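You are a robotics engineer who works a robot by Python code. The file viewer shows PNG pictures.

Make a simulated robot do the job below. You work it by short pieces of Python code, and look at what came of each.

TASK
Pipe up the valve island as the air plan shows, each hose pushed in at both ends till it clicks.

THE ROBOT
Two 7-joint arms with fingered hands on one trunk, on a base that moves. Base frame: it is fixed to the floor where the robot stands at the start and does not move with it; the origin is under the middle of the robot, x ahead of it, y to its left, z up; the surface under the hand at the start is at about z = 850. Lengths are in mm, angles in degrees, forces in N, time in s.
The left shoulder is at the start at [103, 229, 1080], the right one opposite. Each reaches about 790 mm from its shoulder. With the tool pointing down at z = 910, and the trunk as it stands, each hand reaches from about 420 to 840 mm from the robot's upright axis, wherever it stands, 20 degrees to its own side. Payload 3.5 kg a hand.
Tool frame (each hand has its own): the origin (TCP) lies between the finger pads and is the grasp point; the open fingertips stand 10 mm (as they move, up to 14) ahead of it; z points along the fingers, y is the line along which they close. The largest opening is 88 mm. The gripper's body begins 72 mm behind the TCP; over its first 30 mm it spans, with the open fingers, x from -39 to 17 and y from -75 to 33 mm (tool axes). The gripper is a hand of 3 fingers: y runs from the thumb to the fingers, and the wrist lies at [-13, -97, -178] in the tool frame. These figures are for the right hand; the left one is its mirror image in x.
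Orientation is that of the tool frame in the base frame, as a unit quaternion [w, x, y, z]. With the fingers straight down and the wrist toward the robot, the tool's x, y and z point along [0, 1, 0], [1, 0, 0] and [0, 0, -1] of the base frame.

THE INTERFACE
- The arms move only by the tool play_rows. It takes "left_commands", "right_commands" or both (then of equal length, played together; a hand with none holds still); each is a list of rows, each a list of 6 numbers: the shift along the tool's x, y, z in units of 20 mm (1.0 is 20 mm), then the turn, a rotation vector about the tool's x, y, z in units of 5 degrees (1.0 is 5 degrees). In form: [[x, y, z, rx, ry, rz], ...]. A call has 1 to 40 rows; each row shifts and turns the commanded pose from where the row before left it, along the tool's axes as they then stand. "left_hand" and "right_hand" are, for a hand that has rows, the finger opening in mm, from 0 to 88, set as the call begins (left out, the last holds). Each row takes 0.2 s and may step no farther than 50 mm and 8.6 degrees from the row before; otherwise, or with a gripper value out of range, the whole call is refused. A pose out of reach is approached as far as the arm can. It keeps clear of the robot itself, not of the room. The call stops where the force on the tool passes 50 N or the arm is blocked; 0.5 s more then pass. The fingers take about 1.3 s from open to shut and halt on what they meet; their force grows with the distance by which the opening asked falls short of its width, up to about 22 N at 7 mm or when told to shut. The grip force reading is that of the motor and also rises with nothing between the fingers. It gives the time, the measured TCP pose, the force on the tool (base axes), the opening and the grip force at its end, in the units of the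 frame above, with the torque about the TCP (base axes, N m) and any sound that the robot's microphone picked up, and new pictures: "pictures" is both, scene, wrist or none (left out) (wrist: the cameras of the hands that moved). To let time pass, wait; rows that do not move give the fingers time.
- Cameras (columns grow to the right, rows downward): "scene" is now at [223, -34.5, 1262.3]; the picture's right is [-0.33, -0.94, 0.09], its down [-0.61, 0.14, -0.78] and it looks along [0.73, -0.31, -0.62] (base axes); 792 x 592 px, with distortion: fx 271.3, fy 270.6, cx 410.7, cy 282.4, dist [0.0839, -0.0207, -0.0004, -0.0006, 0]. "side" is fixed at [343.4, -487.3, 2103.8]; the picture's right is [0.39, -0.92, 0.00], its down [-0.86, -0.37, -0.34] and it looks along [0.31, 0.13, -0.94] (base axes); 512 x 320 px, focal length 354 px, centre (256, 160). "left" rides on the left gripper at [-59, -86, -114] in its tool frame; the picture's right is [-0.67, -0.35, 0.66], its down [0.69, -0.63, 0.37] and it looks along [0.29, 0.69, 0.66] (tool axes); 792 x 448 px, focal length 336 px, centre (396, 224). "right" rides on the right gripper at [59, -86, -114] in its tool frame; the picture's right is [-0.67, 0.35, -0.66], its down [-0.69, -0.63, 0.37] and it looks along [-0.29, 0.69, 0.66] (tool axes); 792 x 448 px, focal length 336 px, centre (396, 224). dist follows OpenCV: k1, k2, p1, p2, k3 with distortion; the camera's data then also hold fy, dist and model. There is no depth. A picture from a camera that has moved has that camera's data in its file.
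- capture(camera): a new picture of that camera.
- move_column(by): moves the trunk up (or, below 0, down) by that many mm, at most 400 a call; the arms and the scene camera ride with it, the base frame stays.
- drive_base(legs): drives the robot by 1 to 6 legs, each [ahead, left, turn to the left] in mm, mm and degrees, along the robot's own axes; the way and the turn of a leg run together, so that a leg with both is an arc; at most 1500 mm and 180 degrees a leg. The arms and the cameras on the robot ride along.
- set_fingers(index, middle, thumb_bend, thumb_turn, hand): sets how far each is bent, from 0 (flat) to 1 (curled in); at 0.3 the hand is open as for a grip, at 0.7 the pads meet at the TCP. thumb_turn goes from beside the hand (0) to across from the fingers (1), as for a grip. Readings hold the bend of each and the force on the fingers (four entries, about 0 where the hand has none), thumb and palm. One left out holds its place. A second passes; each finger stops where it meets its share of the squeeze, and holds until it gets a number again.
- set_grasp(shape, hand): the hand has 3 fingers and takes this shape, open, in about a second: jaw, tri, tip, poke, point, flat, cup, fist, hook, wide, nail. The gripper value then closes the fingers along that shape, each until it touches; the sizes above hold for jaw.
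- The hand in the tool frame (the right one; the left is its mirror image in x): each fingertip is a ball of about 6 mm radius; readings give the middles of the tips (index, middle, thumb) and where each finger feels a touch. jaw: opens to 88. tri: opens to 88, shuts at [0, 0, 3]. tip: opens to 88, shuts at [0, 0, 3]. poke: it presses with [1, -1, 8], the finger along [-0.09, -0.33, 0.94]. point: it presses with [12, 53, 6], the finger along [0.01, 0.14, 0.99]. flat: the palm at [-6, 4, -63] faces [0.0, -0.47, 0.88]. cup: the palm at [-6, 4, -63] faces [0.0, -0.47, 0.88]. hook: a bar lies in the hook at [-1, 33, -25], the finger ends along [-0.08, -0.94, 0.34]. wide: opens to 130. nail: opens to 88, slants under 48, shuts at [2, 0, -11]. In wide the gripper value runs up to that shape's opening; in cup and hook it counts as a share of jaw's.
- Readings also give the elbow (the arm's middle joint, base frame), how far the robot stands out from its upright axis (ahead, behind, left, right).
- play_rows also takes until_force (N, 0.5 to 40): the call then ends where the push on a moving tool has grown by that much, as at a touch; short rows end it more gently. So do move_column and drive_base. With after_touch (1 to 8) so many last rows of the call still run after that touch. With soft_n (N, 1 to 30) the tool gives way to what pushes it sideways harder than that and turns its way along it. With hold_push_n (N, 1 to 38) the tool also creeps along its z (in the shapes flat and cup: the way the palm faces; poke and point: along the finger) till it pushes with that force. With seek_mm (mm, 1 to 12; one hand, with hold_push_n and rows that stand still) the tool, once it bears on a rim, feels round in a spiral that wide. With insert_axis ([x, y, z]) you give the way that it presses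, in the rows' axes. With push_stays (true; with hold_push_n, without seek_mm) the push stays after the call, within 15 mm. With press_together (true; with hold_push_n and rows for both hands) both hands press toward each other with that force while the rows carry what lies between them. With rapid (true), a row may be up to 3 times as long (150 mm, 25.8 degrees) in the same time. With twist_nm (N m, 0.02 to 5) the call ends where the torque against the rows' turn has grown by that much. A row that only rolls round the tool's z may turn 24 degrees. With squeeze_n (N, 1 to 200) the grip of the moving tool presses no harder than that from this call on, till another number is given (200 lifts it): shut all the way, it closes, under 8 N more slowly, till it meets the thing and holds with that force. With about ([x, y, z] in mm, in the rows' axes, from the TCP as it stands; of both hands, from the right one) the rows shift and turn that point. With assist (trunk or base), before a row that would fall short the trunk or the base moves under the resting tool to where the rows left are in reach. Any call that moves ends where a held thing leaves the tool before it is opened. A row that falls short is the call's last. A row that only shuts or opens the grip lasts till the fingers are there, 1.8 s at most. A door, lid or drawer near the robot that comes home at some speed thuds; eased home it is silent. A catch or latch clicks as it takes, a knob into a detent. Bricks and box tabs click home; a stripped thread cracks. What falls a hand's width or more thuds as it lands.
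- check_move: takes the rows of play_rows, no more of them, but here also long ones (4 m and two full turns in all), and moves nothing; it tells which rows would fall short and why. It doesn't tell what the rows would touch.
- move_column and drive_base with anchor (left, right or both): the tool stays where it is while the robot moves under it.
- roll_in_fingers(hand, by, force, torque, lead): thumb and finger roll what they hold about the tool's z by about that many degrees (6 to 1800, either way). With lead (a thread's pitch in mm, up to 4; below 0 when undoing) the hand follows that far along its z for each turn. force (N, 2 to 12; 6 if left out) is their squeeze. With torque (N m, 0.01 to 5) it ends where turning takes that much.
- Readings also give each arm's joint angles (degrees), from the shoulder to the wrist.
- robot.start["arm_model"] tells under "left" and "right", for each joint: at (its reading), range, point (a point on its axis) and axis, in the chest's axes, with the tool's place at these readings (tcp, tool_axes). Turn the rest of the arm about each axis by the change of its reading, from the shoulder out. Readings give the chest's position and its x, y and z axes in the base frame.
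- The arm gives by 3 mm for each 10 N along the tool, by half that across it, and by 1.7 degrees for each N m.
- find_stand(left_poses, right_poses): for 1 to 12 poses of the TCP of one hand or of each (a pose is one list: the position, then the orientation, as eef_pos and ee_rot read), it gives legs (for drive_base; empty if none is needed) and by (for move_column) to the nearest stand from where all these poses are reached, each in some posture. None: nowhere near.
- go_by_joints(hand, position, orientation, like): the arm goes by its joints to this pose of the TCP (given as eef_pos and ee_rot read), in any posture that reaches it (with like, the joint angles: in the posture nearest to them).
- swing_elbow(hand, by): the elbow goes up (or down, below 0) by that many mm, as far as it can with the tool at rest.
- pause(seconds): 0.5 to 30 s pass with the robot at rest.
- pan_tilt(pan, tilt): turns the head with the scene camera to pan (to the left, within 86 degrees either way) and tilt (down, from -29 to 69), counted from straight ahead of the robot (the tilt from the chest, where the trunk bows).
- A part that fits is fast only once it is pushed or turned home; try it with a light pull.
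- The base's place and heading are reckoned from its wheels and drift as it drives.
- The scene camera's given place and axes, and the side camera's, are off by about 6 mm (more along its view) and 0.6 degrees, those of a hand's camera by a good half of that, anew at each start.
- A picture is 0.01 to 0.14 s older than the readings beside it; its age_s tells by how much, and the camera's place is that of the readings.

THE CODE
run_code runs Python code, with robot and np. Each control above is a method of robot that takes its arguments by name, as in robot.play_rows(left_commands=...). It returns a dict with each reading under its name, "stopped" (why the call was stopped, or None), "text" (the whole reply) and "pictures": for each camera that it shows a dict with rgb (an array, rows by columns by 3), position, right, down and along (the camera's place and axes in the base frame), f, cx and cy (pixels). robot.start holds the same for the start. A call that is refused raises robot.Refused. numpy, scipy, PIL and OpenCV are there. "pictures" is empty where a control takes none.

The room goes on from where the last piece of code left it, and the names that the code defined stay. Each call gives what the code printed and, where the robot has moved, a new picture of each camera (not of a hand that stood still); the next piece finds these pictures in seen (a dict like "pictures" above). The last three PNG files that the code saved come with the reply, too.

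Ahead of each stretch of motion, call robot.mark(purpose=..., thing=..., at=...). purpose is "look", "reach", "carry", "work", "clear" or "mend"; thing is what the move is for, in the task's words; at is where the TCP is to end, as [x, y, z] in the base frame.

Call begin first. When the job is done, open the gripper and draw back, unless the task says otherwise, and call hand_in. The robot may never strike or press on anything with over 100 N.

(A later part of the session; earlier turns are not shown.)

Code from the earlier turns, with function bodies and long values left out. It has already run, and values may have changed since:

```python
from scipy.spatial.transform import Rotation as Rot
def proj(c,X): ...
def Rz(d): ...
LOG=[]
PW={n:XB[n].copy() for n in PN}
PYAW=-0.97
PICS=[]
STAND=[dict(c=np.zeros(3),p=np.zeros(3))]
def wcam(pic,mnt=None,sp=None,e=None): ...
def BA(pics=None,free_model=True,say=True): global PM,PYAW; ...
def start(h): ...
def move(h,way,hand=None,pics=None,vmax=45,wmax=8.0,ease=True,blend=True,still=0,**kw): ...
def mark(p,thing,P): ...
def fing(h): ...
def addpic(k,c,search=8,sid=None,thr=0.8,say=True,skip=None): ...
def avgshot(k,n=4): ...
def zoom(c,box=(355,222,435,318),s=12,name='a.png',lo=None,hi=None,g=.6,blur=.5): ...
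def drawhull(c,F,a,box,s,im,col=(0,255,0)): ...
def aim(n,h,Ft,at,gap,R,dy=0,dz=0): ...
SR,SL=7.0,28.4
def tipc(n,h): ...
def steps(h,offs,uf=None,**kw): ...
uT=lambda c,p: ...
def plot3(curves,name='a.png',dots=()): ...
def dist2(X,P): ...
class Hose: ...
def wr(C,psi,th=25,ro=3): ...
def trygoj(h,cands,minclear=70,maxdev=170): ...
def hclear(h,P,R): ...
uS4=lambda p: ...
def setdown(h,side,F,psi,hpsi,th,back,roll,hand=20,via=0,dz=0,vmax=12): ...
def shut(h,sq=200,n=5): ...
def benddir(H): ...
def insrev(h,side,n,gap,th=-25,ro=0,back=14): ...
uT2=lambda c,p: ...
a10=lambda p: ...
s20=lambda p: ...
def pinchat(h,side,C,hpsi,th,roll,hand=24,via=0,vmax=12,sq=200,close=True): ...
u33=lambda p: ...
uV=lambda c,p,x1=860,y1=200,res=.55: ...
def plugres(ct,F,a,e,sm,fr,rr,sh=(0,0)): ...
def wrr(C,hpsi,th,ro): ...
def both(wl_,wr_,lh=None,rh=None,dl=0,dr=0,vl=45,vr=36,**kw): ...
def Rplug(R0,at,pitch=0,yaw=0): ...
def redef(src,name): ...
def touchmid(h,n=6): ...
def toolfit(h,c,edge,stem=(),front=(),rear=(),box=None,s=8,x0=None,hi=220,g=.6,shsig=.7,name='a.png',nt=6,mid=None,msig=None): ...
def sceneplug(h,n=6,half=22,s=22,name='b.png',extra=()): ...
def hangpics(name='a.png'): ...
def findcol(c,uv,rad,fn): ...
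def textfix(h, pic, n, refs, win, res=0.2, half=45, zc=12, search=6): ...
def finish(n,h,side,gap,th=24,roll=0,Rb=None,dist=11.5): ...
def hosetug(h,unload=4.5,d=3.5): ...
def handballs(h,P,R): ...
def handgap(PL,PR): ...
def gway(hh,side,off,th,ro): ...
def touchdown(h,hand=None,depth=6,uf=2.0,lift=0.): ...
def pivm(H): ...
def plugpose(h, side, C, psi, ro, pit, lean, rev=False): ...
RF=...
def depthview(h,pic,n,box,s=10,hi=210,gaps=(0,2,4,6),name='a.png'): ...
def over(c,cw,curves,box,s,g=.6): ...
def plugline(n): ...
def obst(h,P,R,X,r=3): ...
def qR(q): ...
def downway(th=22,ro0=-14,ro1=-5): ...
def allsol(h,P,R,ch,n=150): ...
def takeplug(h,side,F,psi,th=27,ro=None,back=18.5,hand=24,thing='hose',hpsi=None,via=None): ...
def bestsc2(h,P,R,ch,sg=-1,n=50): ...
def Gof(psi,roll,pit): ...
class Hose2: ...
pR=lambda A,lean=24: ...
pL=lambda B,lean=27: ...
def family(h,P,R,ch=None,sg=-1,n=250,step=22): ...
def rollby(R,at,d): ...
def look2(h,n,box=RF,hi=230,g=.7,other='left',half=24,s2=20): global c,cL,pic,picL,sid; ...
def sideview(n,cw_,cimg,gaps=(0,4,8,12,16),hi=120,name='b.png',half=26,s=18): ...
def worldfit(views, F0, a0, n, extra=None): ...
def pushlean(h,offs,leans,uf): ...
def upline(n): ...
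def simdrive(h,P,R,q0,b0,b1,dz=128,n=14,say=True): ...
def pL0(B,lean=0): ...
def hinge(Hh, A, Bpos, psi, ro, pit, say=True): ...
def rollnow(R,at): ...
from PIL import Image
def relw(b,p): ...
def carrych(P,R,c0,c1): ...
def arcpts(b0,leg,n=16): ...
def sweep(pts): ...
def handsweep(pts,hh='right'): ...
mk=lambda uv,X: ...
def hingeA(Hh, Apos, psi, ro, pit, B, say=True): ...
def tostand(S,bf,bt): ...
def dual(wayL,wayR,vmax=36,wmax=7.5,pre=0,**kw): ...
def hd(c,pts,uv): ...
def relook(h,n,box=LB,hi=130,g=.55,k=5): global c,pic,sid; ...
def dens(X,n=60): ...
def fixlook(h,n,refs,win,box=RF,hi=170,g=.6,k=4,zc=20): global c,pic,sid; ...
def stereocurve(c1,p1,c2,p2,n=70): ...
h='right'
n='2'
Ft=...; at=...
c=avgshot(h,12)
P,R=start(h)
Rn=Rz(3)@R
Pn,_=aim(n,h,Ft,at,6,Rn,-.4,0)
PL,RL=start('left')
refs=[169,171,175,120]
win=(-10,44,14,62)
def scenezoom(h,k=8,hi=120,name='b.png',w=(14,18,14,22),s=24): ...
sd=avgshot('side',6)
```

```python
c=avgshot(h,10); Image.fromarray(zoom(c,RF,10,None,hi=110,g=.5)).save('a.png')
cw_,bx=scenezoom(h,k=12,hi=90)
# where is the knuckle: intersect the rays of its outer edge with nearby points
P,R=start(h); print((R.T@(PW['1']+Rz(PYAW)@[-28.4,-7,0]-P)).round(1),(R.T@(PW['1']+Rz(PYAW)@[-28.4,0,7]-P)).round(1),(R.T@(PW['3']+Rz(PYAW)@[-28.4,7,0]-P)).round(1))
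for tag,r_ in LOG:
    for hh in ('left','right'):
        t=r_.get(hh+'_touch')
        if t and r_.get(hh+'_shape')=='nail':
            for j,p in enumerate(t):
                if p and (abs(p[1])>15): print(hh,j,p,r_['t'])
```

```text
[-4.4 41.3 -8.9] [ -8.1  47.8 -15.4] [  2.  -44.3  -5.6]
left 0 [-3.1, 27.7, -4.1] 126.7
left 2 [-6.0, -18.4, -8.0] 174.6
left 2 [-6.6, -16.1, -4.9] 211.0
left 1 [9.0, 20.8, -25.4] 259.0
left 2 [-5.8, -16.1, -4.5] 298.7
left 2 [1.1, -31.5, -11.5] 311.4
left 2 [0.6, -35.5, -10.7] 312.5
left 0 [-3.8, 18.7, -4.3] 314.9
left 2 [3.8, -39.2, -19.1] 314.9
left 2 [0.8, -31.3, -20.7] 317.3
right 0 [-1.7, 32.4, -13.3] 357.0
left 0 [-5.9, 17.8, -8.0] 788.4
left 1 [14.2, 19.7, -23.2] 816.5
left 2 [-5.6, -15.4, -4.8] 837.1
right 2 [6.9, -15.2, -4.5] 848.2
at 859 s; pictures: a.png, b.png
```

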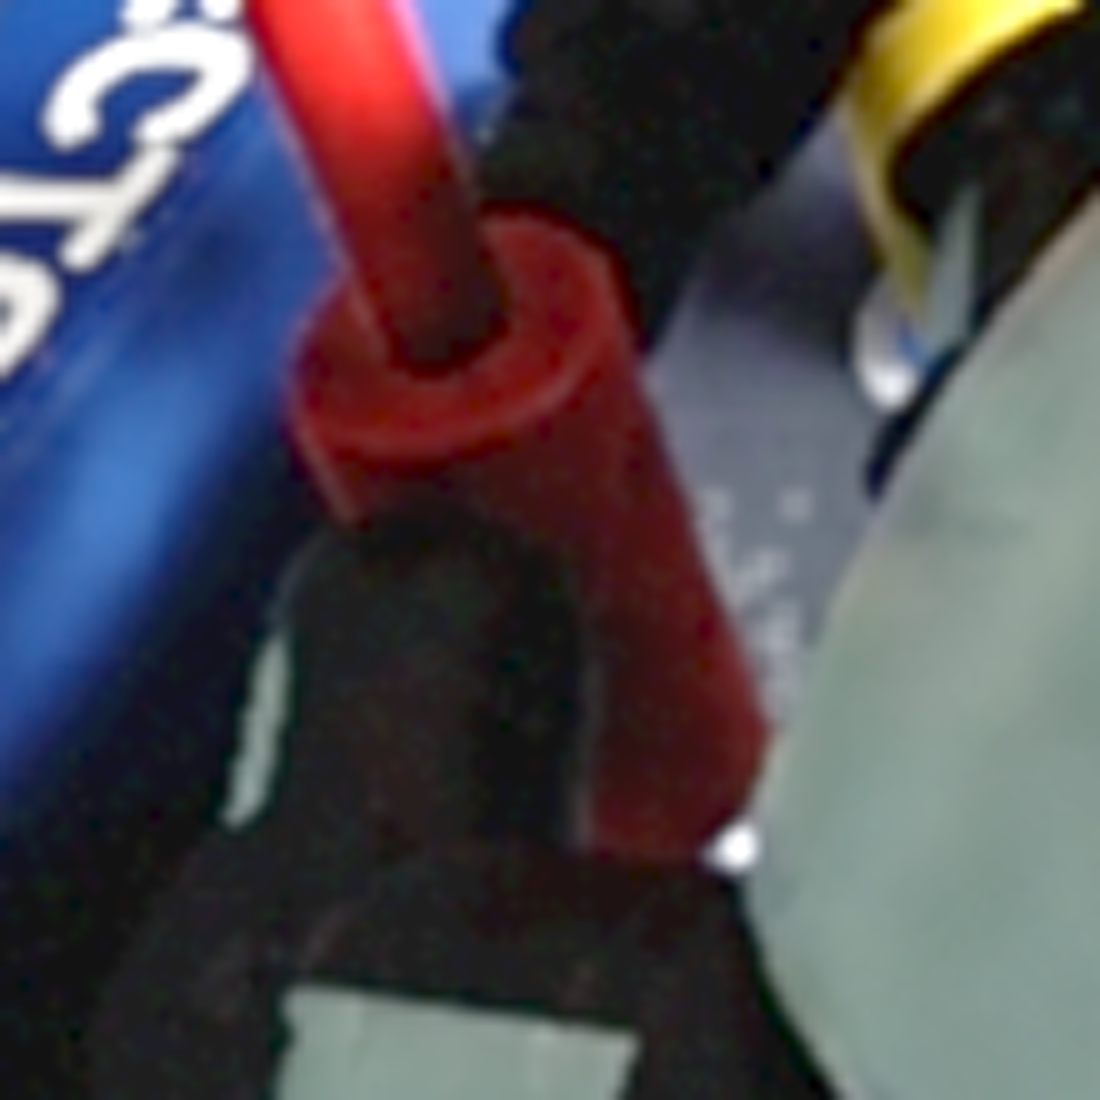

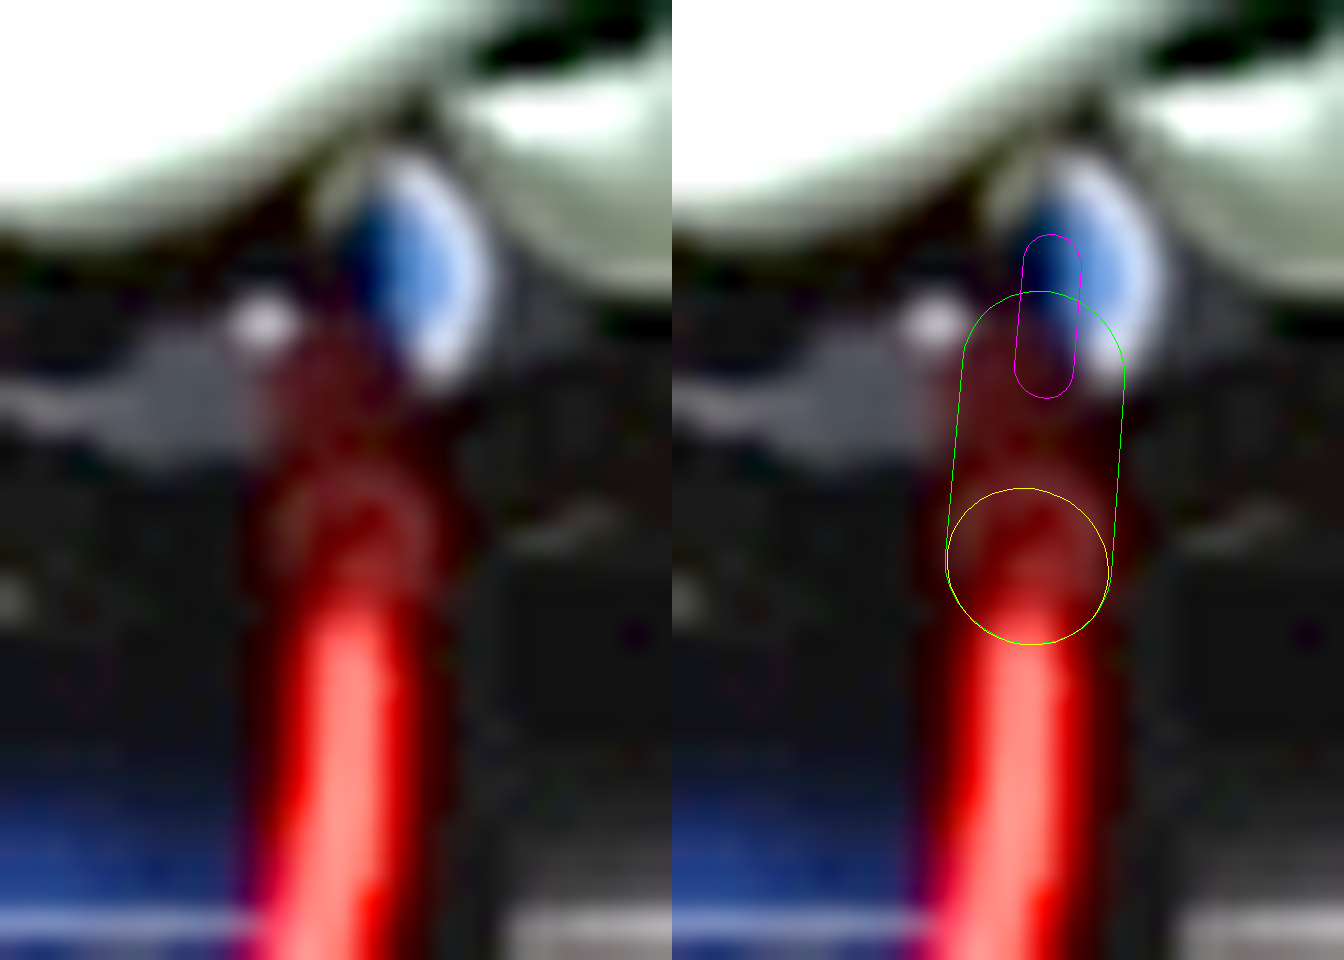

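```python
Ft_old,at_old=Ft.copy(),at.copy()
Ft,at=toolfit(h,c,[(628,312),(665,430),(705,545),(740,650),(762,705),(298,430),(322,482),(342,522)],front=[(768,745),(755,795),(722,835),(700,858)],rear=[(288,385),(302,330),(340,288),(505,210),(565,220),(610,265),(595,365),(520,425),(410,462),(335,450)],box=RF,s=10,x0=(Ft,at),hi=110,g=.5,nt=1)
tipc(n,h); cw_,bx=scenezoom(h,k=8,hi=90)
```

```text
front [-12.8  -1.8  -1.8] axis [-0.86  0.04  0.52] +- [0.4 0.6] lean 31.0 yaw 2.6 shift/bias [-0.8  0.3  0.1] tip [-26.1  -1.2   6.2] +- [0.5 0.5 0.5]
  res [ 0.3 -0.5 -0.4 -0.7  0.   0.8  0.6  0.1  0.7  0.3 -0.5  0.2  0.7 -0.5 -1.9  1.1  1.9  1.4  0.3 -1.   0.3  1.2  0.  -0.3  0.2  1.   0.2 -0.1 -0.2  0.3] pinch behind front 18.6 mid [  3.2  -1.9 -11.2] 1
  tip (est) rel port [-0.2  1.7 -1. ] heading 4.8 pitch -4.8
at 859 s; pictures: a.png, b.png
```

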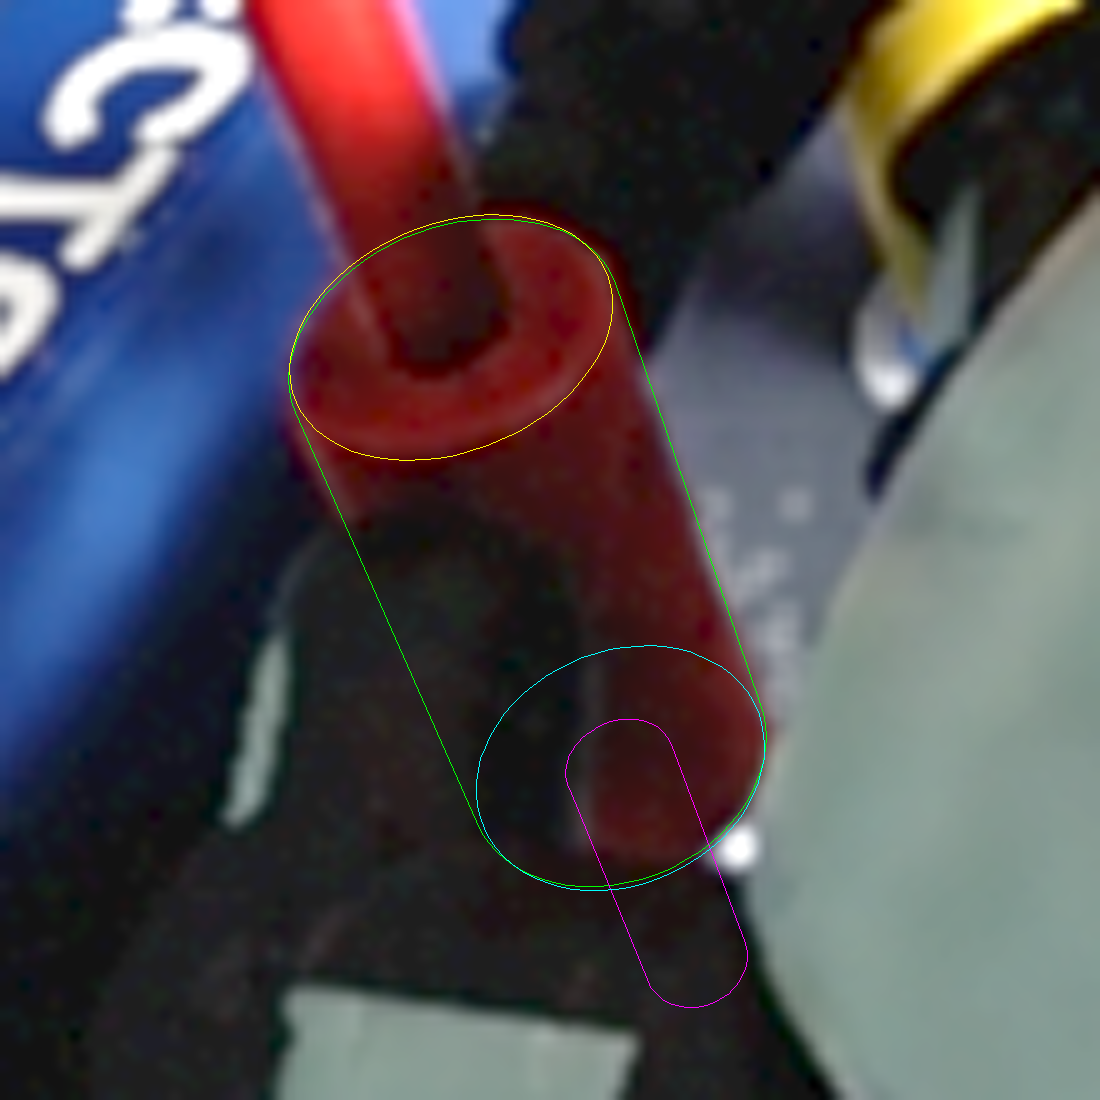

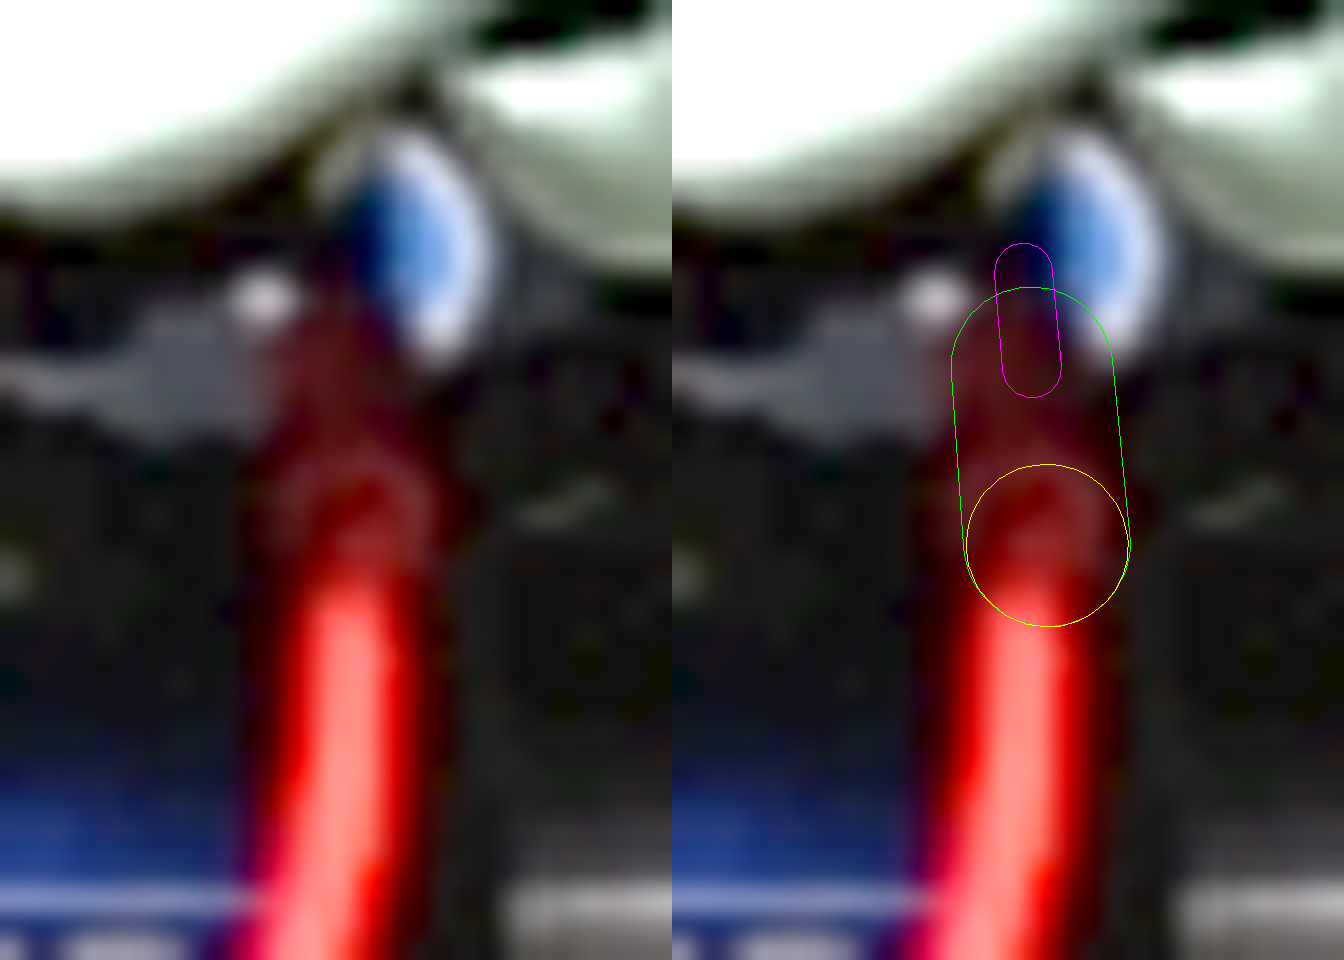

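```python
ax_=Rz(PYAW)@[1,0,0]
for u_ in (0,15.5,44): print(u_,((proj(cw_,PW[n]-u_*ax_)[0]+.5-bx[:2])*24).round())
E_=dict(edge=[(628,312),(665,430),(705,545),(740,650),(762,705),(298,430),(322,482),(342,522)],front=[(768,745),(755,795),(722,835),(700,858)],rear=[(288,385),(302,330),(340,288),(505,210),(565,220),(610,265),(595,365),(520,425),(410,462),(335,450)])
Ft,at=toolfit(h,c,E_['edge'],front=E_['front'],rear=E_['rear'],box=RF,s=10,x0=(Ft,at),hi=110,g=.5,nt=1,scn=(cw_,np.array(bx),24,[(-SL,(353,530),np.array([.2,.6])),(0,(337,368),np.array([.3,.8]))]))
tipc(n,h); cw_,bx=scenezoom(h,k=8,hi=90)
```

```text
0 [371. 261.]
15.5 [365. 371.]
44 [353. 579.]
front [-13.6  -0.8  -1.1] axis [-0.86  0.04  0.51] +- [0.4 0.5] lean 30.6 yaw 2.3 shift/bias [-0.  -0.1  0.3] tip [-26.9  -0.2   6.8] +- [0.4 0.4 0.5]
  res [ 0.5 -0.5 -0.5 -0.9 -0.2  1.   0.8  0.3  0.8  0.5 -0.2  0.6  1.1 -0.  -1.3  1.6  2.4  1.8  0.6 -0.7  0.6  1.4  1.1 -0.8 -0.2 -0.9 -0.2  0.   0.   0.5  1.8
  1.1  1.5 -0.2] pinch behind front 19.6 mid [  3.2  -1.9 -11.2] 1
  tip (est) rel port [ 0.7  2.7 -1.2] heading 4.6 pitch -4.4
at 859 s; pictures: a.png, b.png
```

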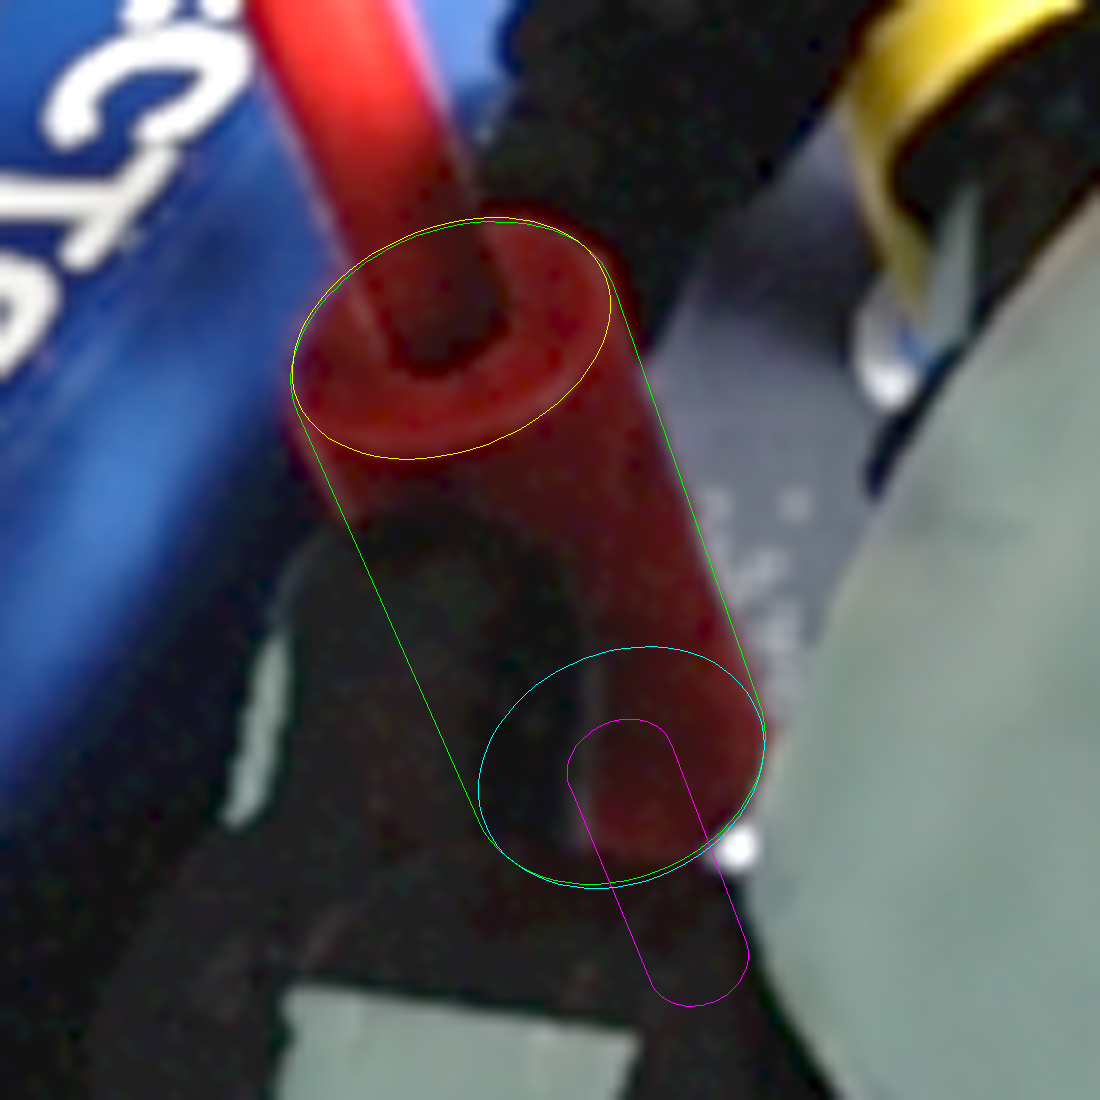

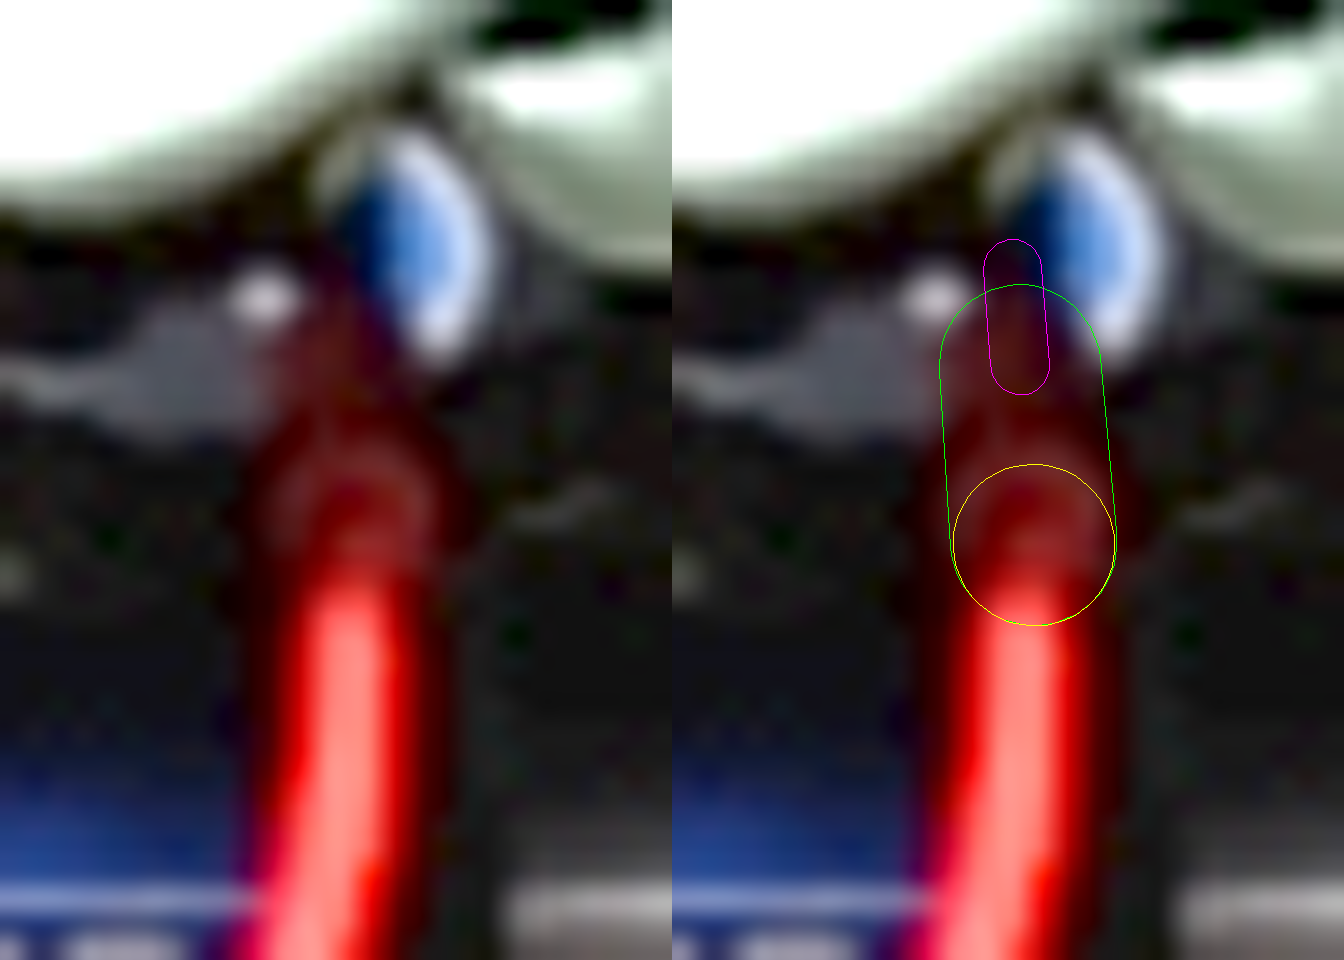

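```python
P,R=start(h); Rn=Rz(-3)@Rot.from_rotvec(np.radians(3)*ax_).as_matrix()@R; Pn,_=aim(n,h,Ft,at,3,Rn,-.4,.3); mark('mend','red hose',Pn)
r=move(h,[(P-2.6*ax_,R),(Pn,Rn)],vmax=3,still=2); fing(h)
fixlook(h,n,refs,win,box=RF,hi=110,g=.5,k=8); cw_,bx=scenezoom(h,k=12,hi=90)
for u_ in (0,18.5,47): print(u_,((proj(cw_,PW[n]-u_*ax_)[0]+.5-bx[:2])*24).round())
```

```text
right t=860.0 P=[ 797.3 -125.1 1023.2] F=[ 0.  -0.5 -0.3] M=[-0.01 -0.01 -0.03] w=7.5 g=10.2 q=[ 80  17 -37  54  90 -77 -37] el=[ 497. -381. 1125.] err=[-1.5  0.   1. ] 0.4deg
   left_mean force : [-0.04, 0.27, -0.25]
   left_touch : [[-3.5, 5.7, -11.2], None, [-2.0, -9.1, -12.2]]
   right_mean force : [0.19, -0.16, 0.24]
   right_touch : [[2.6, 5.2, -9.6], None, [3.3, -9.2, -11.1]]
   right joints allow a turn about the tool's z of : [140.0, -20.0]
  tips [[2.9, 7.4, -10.7], [-6.9, -2.4, -49.3], [3.8, -13.6, -12.3]] ff [9.7, 0.0, 0.0, 0.0, 9.7, 0.0] touch [[2.6, 5.2, -9.6], None, [3.3, -9.2, -11.1]]
[[0.2, -0.6, 0.9], [0.4, -0.6, 0.9], [0.4, -0.6, 0.92], [0.2, -1.2, 0.85]]
{'SUCK': [0.0, -0.0], 'BLOW': [-0.1, 0.0], '2': [0.0, 0.0]}
cam [ 799.7 -124.5 1021.5] read [ 797.4 -125.  1023.2] used [ 799.  -124.8 1022. ]
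  tip (est) rel port [-2.7  0.1  0. ] heading 2.0 pitch -4.3
0 [373. 261.]
18.5 [365. 392.]
47 [353. 602.]
at 860 s; pictures: scene, right, side, a.png, b.png
```

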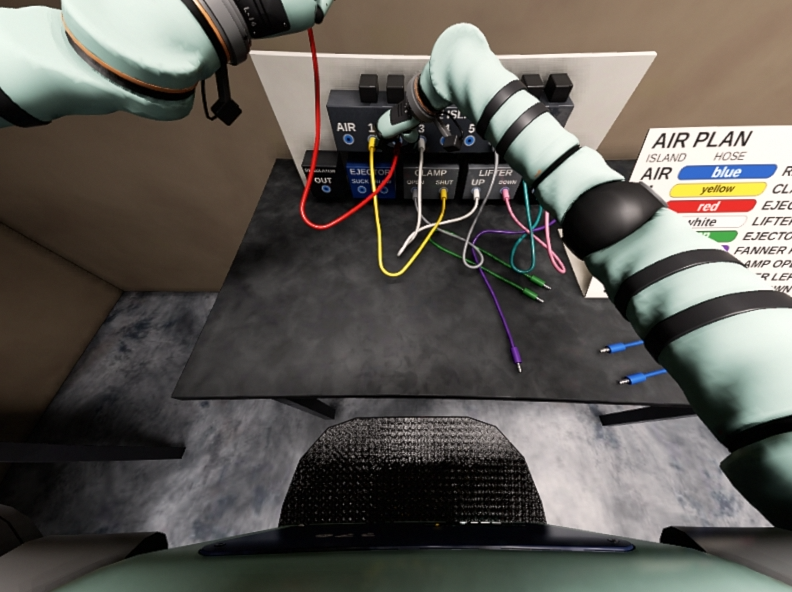

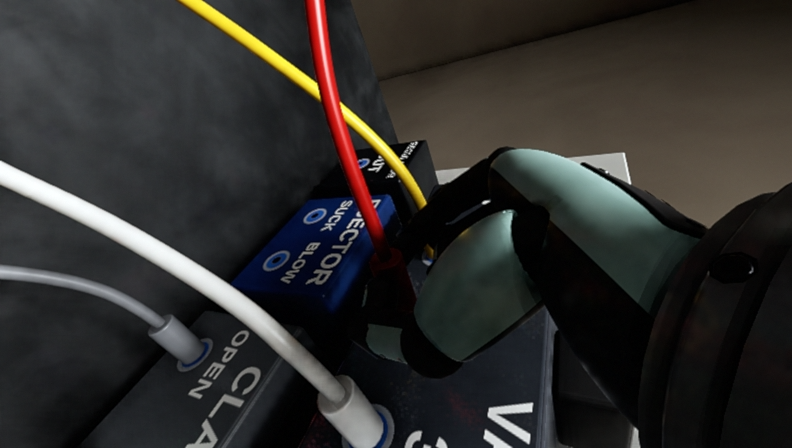

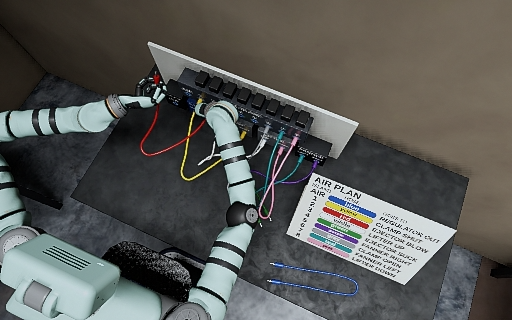

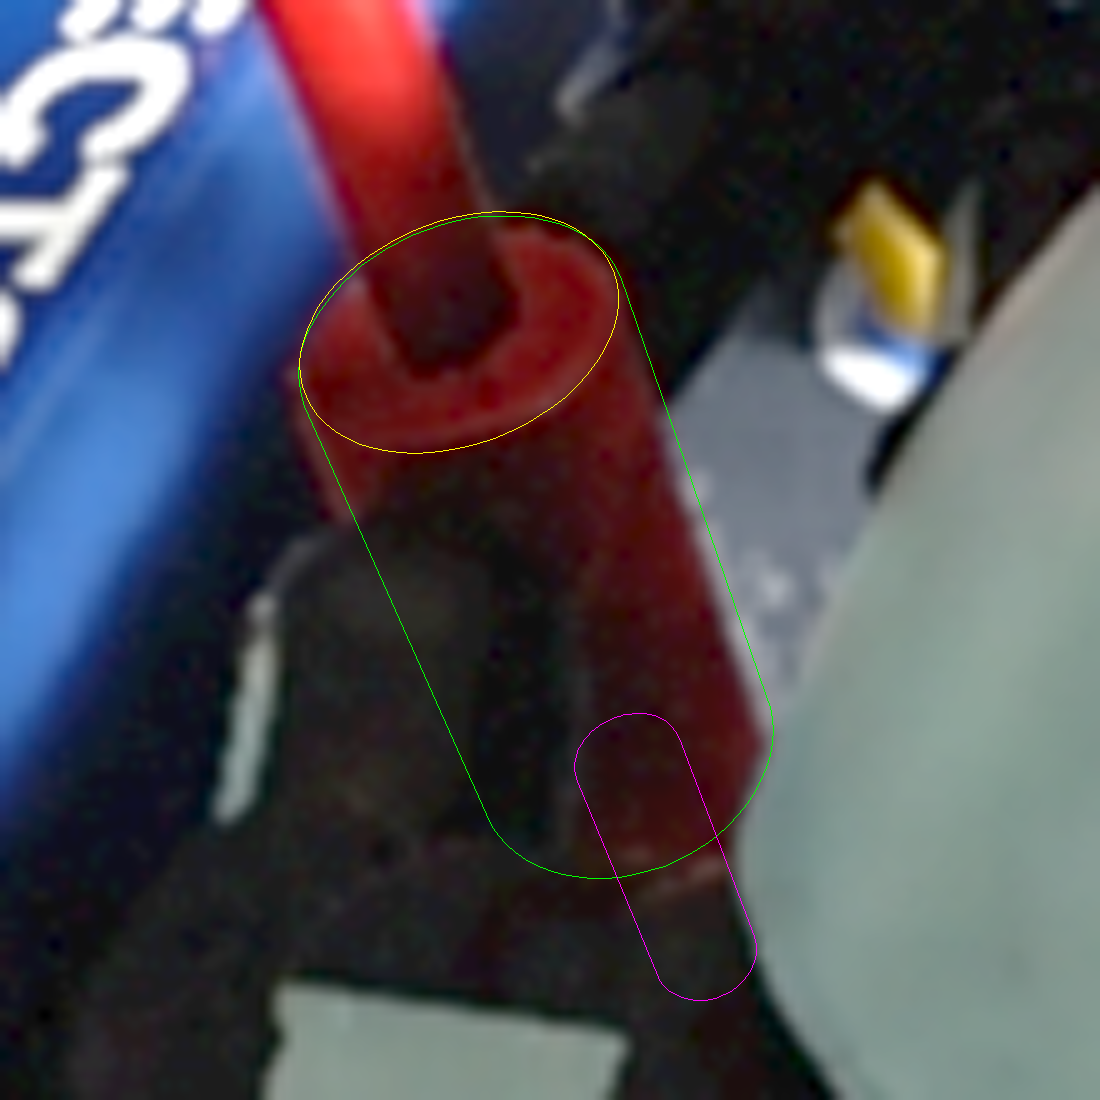

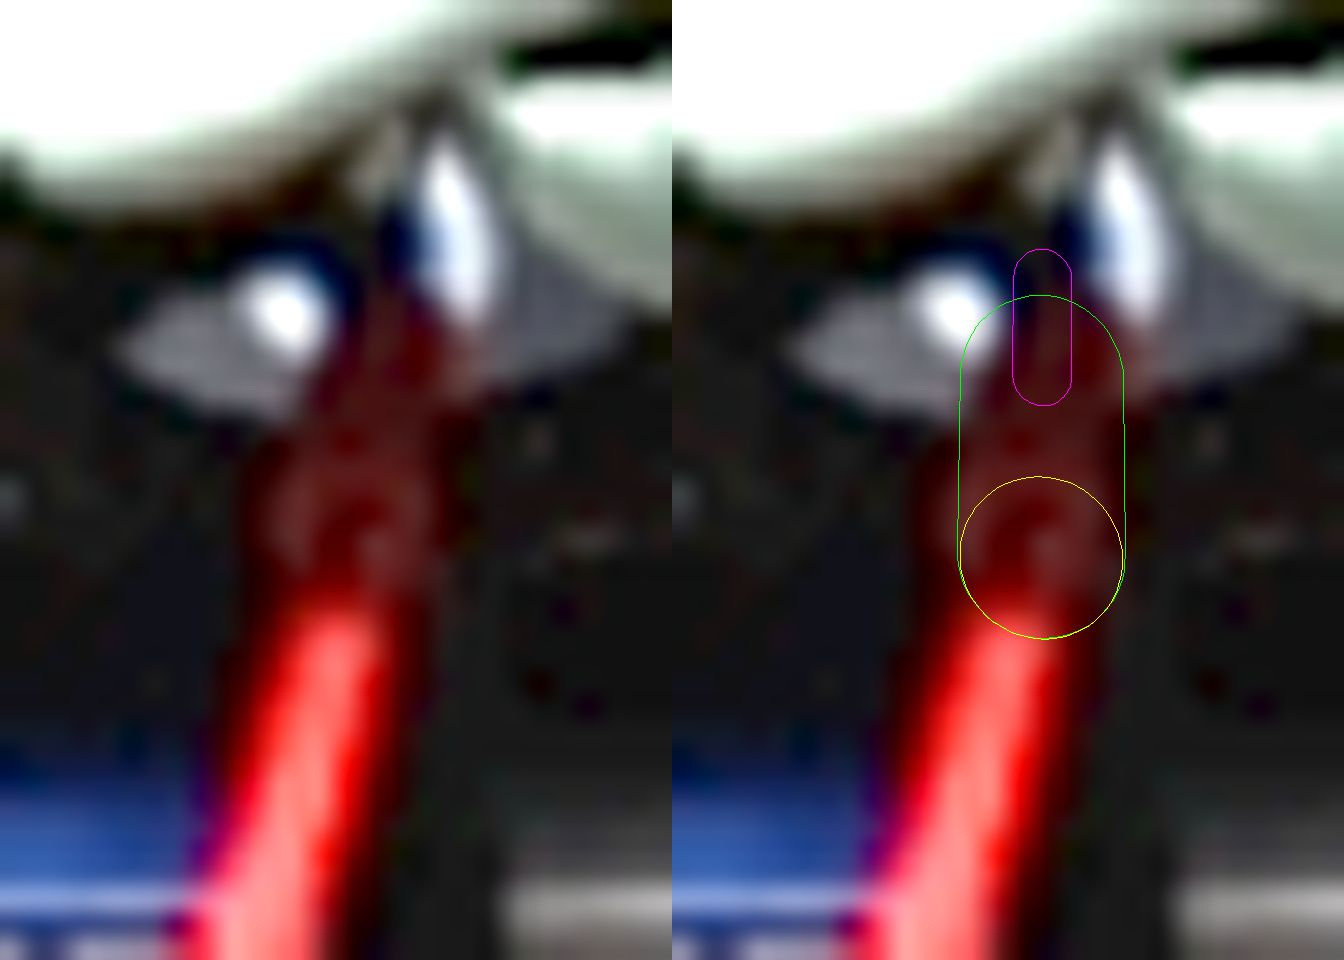

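```python
Image.fromarray(zoom(c,RF,10,None,hi=110,g=.5)).save('c.png')
E_=dict(edge=[(625,325),(660,420),(695,525),(730,630),(758,712),(300,420),(320,472),(338,515)],rear=[(293,380),(312,328),(350,290),(520,225),(580,238),(612,285),(590,372),(510,425),(410,447),(330,430)])
Ft,at=toolfit(h,c,E_['edge'],rear=E_['rear'],box=RF,s=10,x0=(Ft,at),hi=110,g=.5,nt=1); tipc(n,h)
Ft,at=toolfit(h,c,E_['edge'],rear=E_['rear'],box=RF,s=10,x0=(Ft,at),hi=110,g=.5,nt=1,scn=(cw_,np.array(bx),24,[(-SL,(350,540),np.array([.2,.8])),(-3,(392,385),np.array([.25,1.5]))]))
tipc(n,h); cw_,bx=scenezoom(h,k=12,hi=90)
```

```text
front [-14.1  -2.8  -1.2] axis [-0.88 -0.04  0.48] +- [0.7 1. ] lean 28.9 yaw -2.6 shift/bias [-0.9  0.5  0.1] tip [-27.7  -3.5   6.2] +- [0.5 0.9 0.7]
  res [-1.2 -0.2 -0.1  0.   0.3  0.3  0.6  0.5  0.5 -0.5 -1.2  0.6  1.5  0.4  1.2  0.  -0.6 -0.4 -0.2 -0.   0.3  0.1  0.4  0.1  0.1  0.3] pinch behind front 19.4 mid [  3.   -2.  -10.4] 1
  tip (est) rel port [-2.3 -3.2  0.9] heading -2.3 pitch -2.6
front [-14.6  -2.4  -0.8] axis [-0.88 -0.05  0.48] +- [0.6 0.8] lean 28.6 yaw -3.3 shift/bias [-0.5  0.3  0.3] tip [-28.2  -3.2   6.6] +- [0.4 0.6 0.6]
  res [-1.3 -0.3 -0.1  0.1  0.5  0.4  0.6  0.4  0.8 -0.1 -0.8  1.1  1.8  0.5  1.4  0.4 -0.1 -0.   0.4 -0.2  0.1 -1.   0.   0.   0.   0.5  2.2  1.1 -0.9  0. ] pinch behind front 20.0 mid [  3.   -2.  -10.4] 1
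  tip (est) rel port [-1.6 -2.9  0.8] heading -2.9 pitch -2.3
at 860 s; pictures: c.png, a.png, b.png
```

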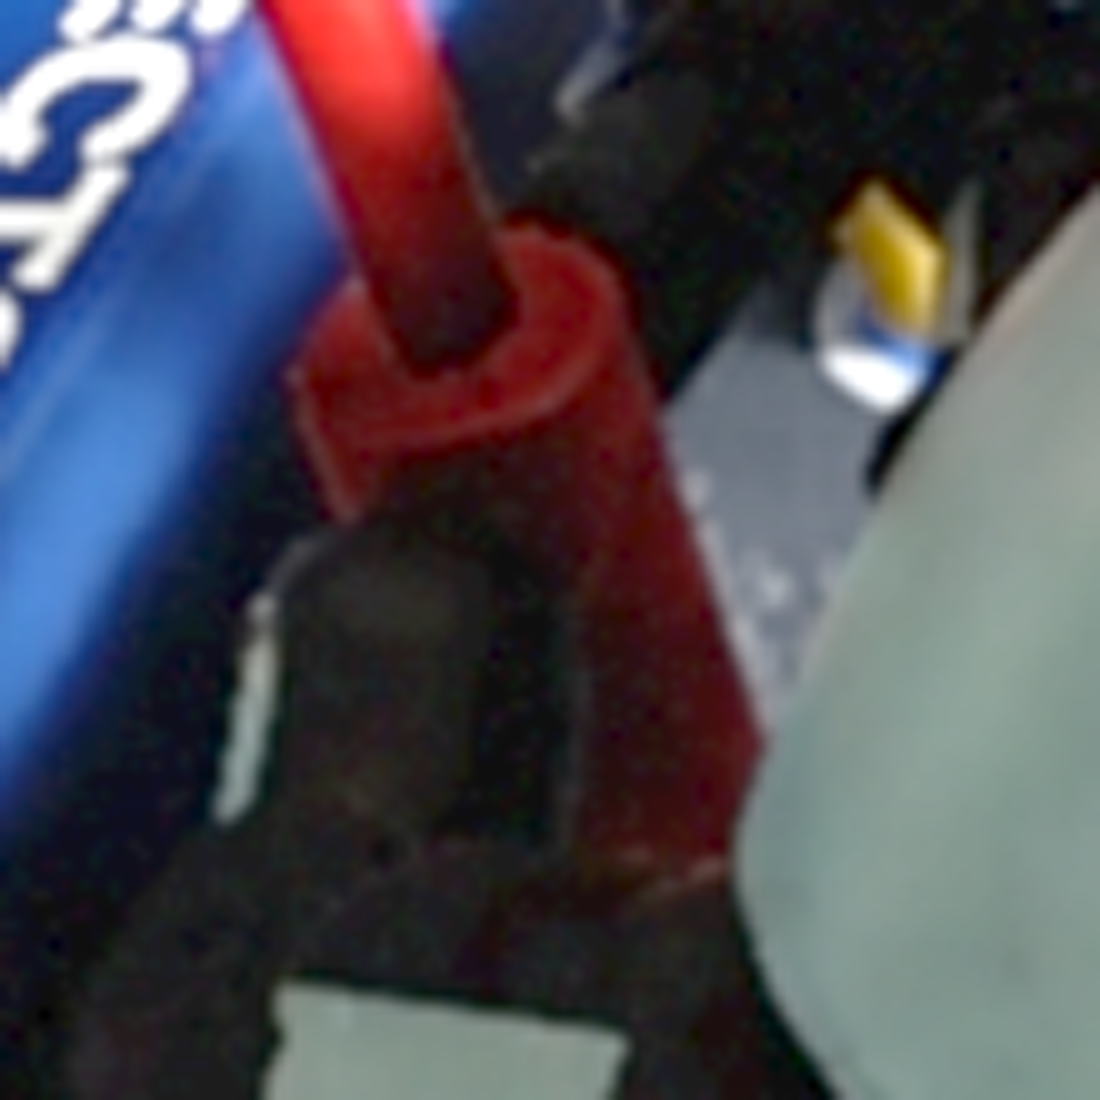

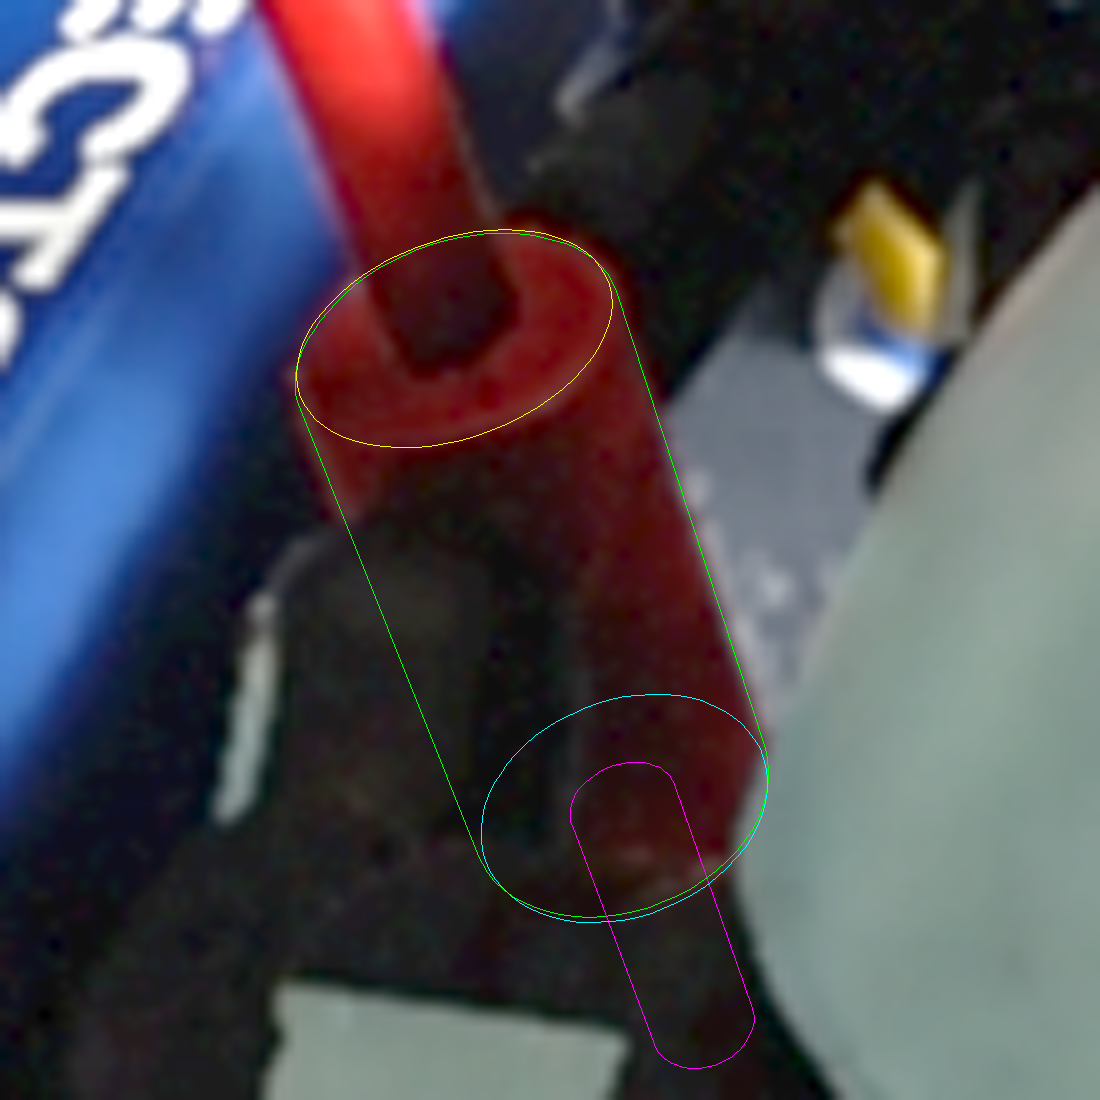

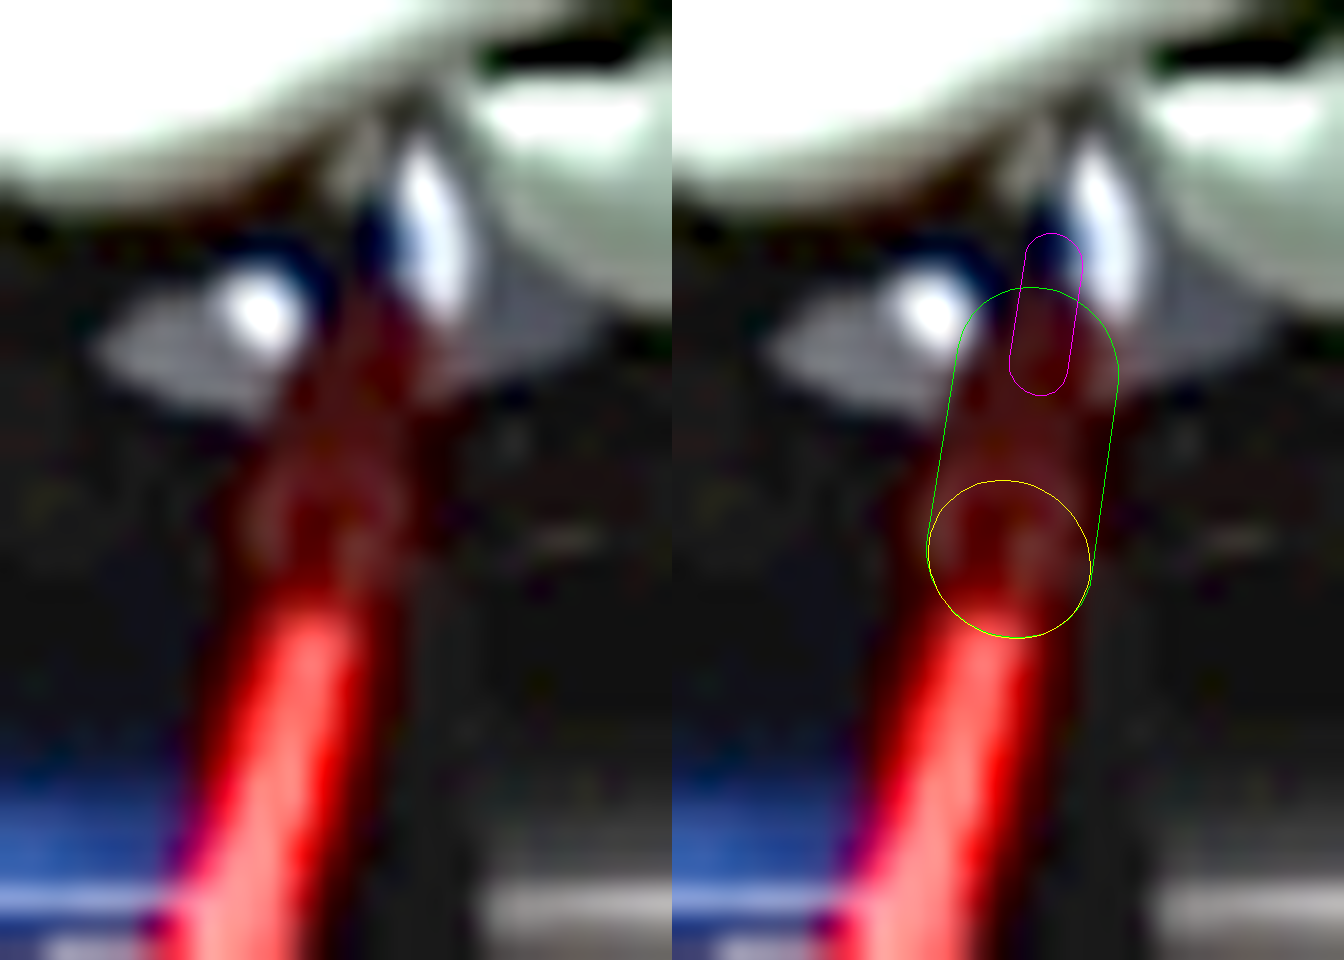

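```python
P,R=start(h); Rn=Rot.from_rotvec(np.radians(6)*ax_).as_matrix()@R; Pn,_=aim(n,h,Ft,at,2,Rn,0,.2)
r=move(h,[(Pn,Rn)],vmax=2,wmax=3,still=2); fing(h)
fixlook(h,n,refs,win,box=RF,hi=110,g=.5,k=8); cw_,bx=scenezoom(h,k=12,hi=90)
for u_ in (0,17.5,46): print(u_,((proj(cw_,PW[n]-u_*ax_)[0]+.5-bx[:2])*24).round())
```

```text
right t=861.4 P=[ 797.6 -122.7 1022.5] F=[ 0.3 -0.3  0.5] M=[0.   0.02 0.  ] w=7.5 g=9.9 q=[ 77  18 -34  56  91 -73 -39] el=[ 494. -389. 1111.] err=[-1.1 -1.5  0.8] 0.2deg
   left_mean force : [0.29, -0.15, -0.29]
   left_touch : [[-2.0, 6.4, -10.7], None, [-1.7, -6.9, -11.1]]
   right_mean force : [-0.14, -0.13, -0.11]
   right_touch : [[3.6, 4.7, -10.0], None, [2.9, -8.8, -11.2]]
   right joints allow a turn about the tool's z of : [130.0, -20.0]
  tips [[2.9, 7.4, -10.7], [-6.9, -2.4, -49.3], [3.8, -13.6, -12.3]] ff [9.6, 0.0, 0.0, 0.1, 9.6, 0.0] touch [[3.6, 4.7, -10.0], None, [2.9, -8.8, -11.2]]
[[-0.6, 0.2, 0.91], [-0.4, 0.2, 0.91], [-0.4, 0.2, 0.92], [-0.4, -0.2, 0.88]]
{'SUCK': [0.0, 0.0], 'BLOW': [-0.0, -0.1], '2': [0.0, 0.0]}
cam [ 798.8 -121.3 1021.5] read [ 797.6 -122.4 1022.5] used [ 798.6 -121.5 1021.7]
  tip (est) rel port [-2.2 -0.4  0.2] heading -2.7 pitch -2.6
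0 [395. 237.]
17.5 [388. 360.]
46 [377. 570.]
at 861 s; pictures: scene, right, side, a.png, b.png
```

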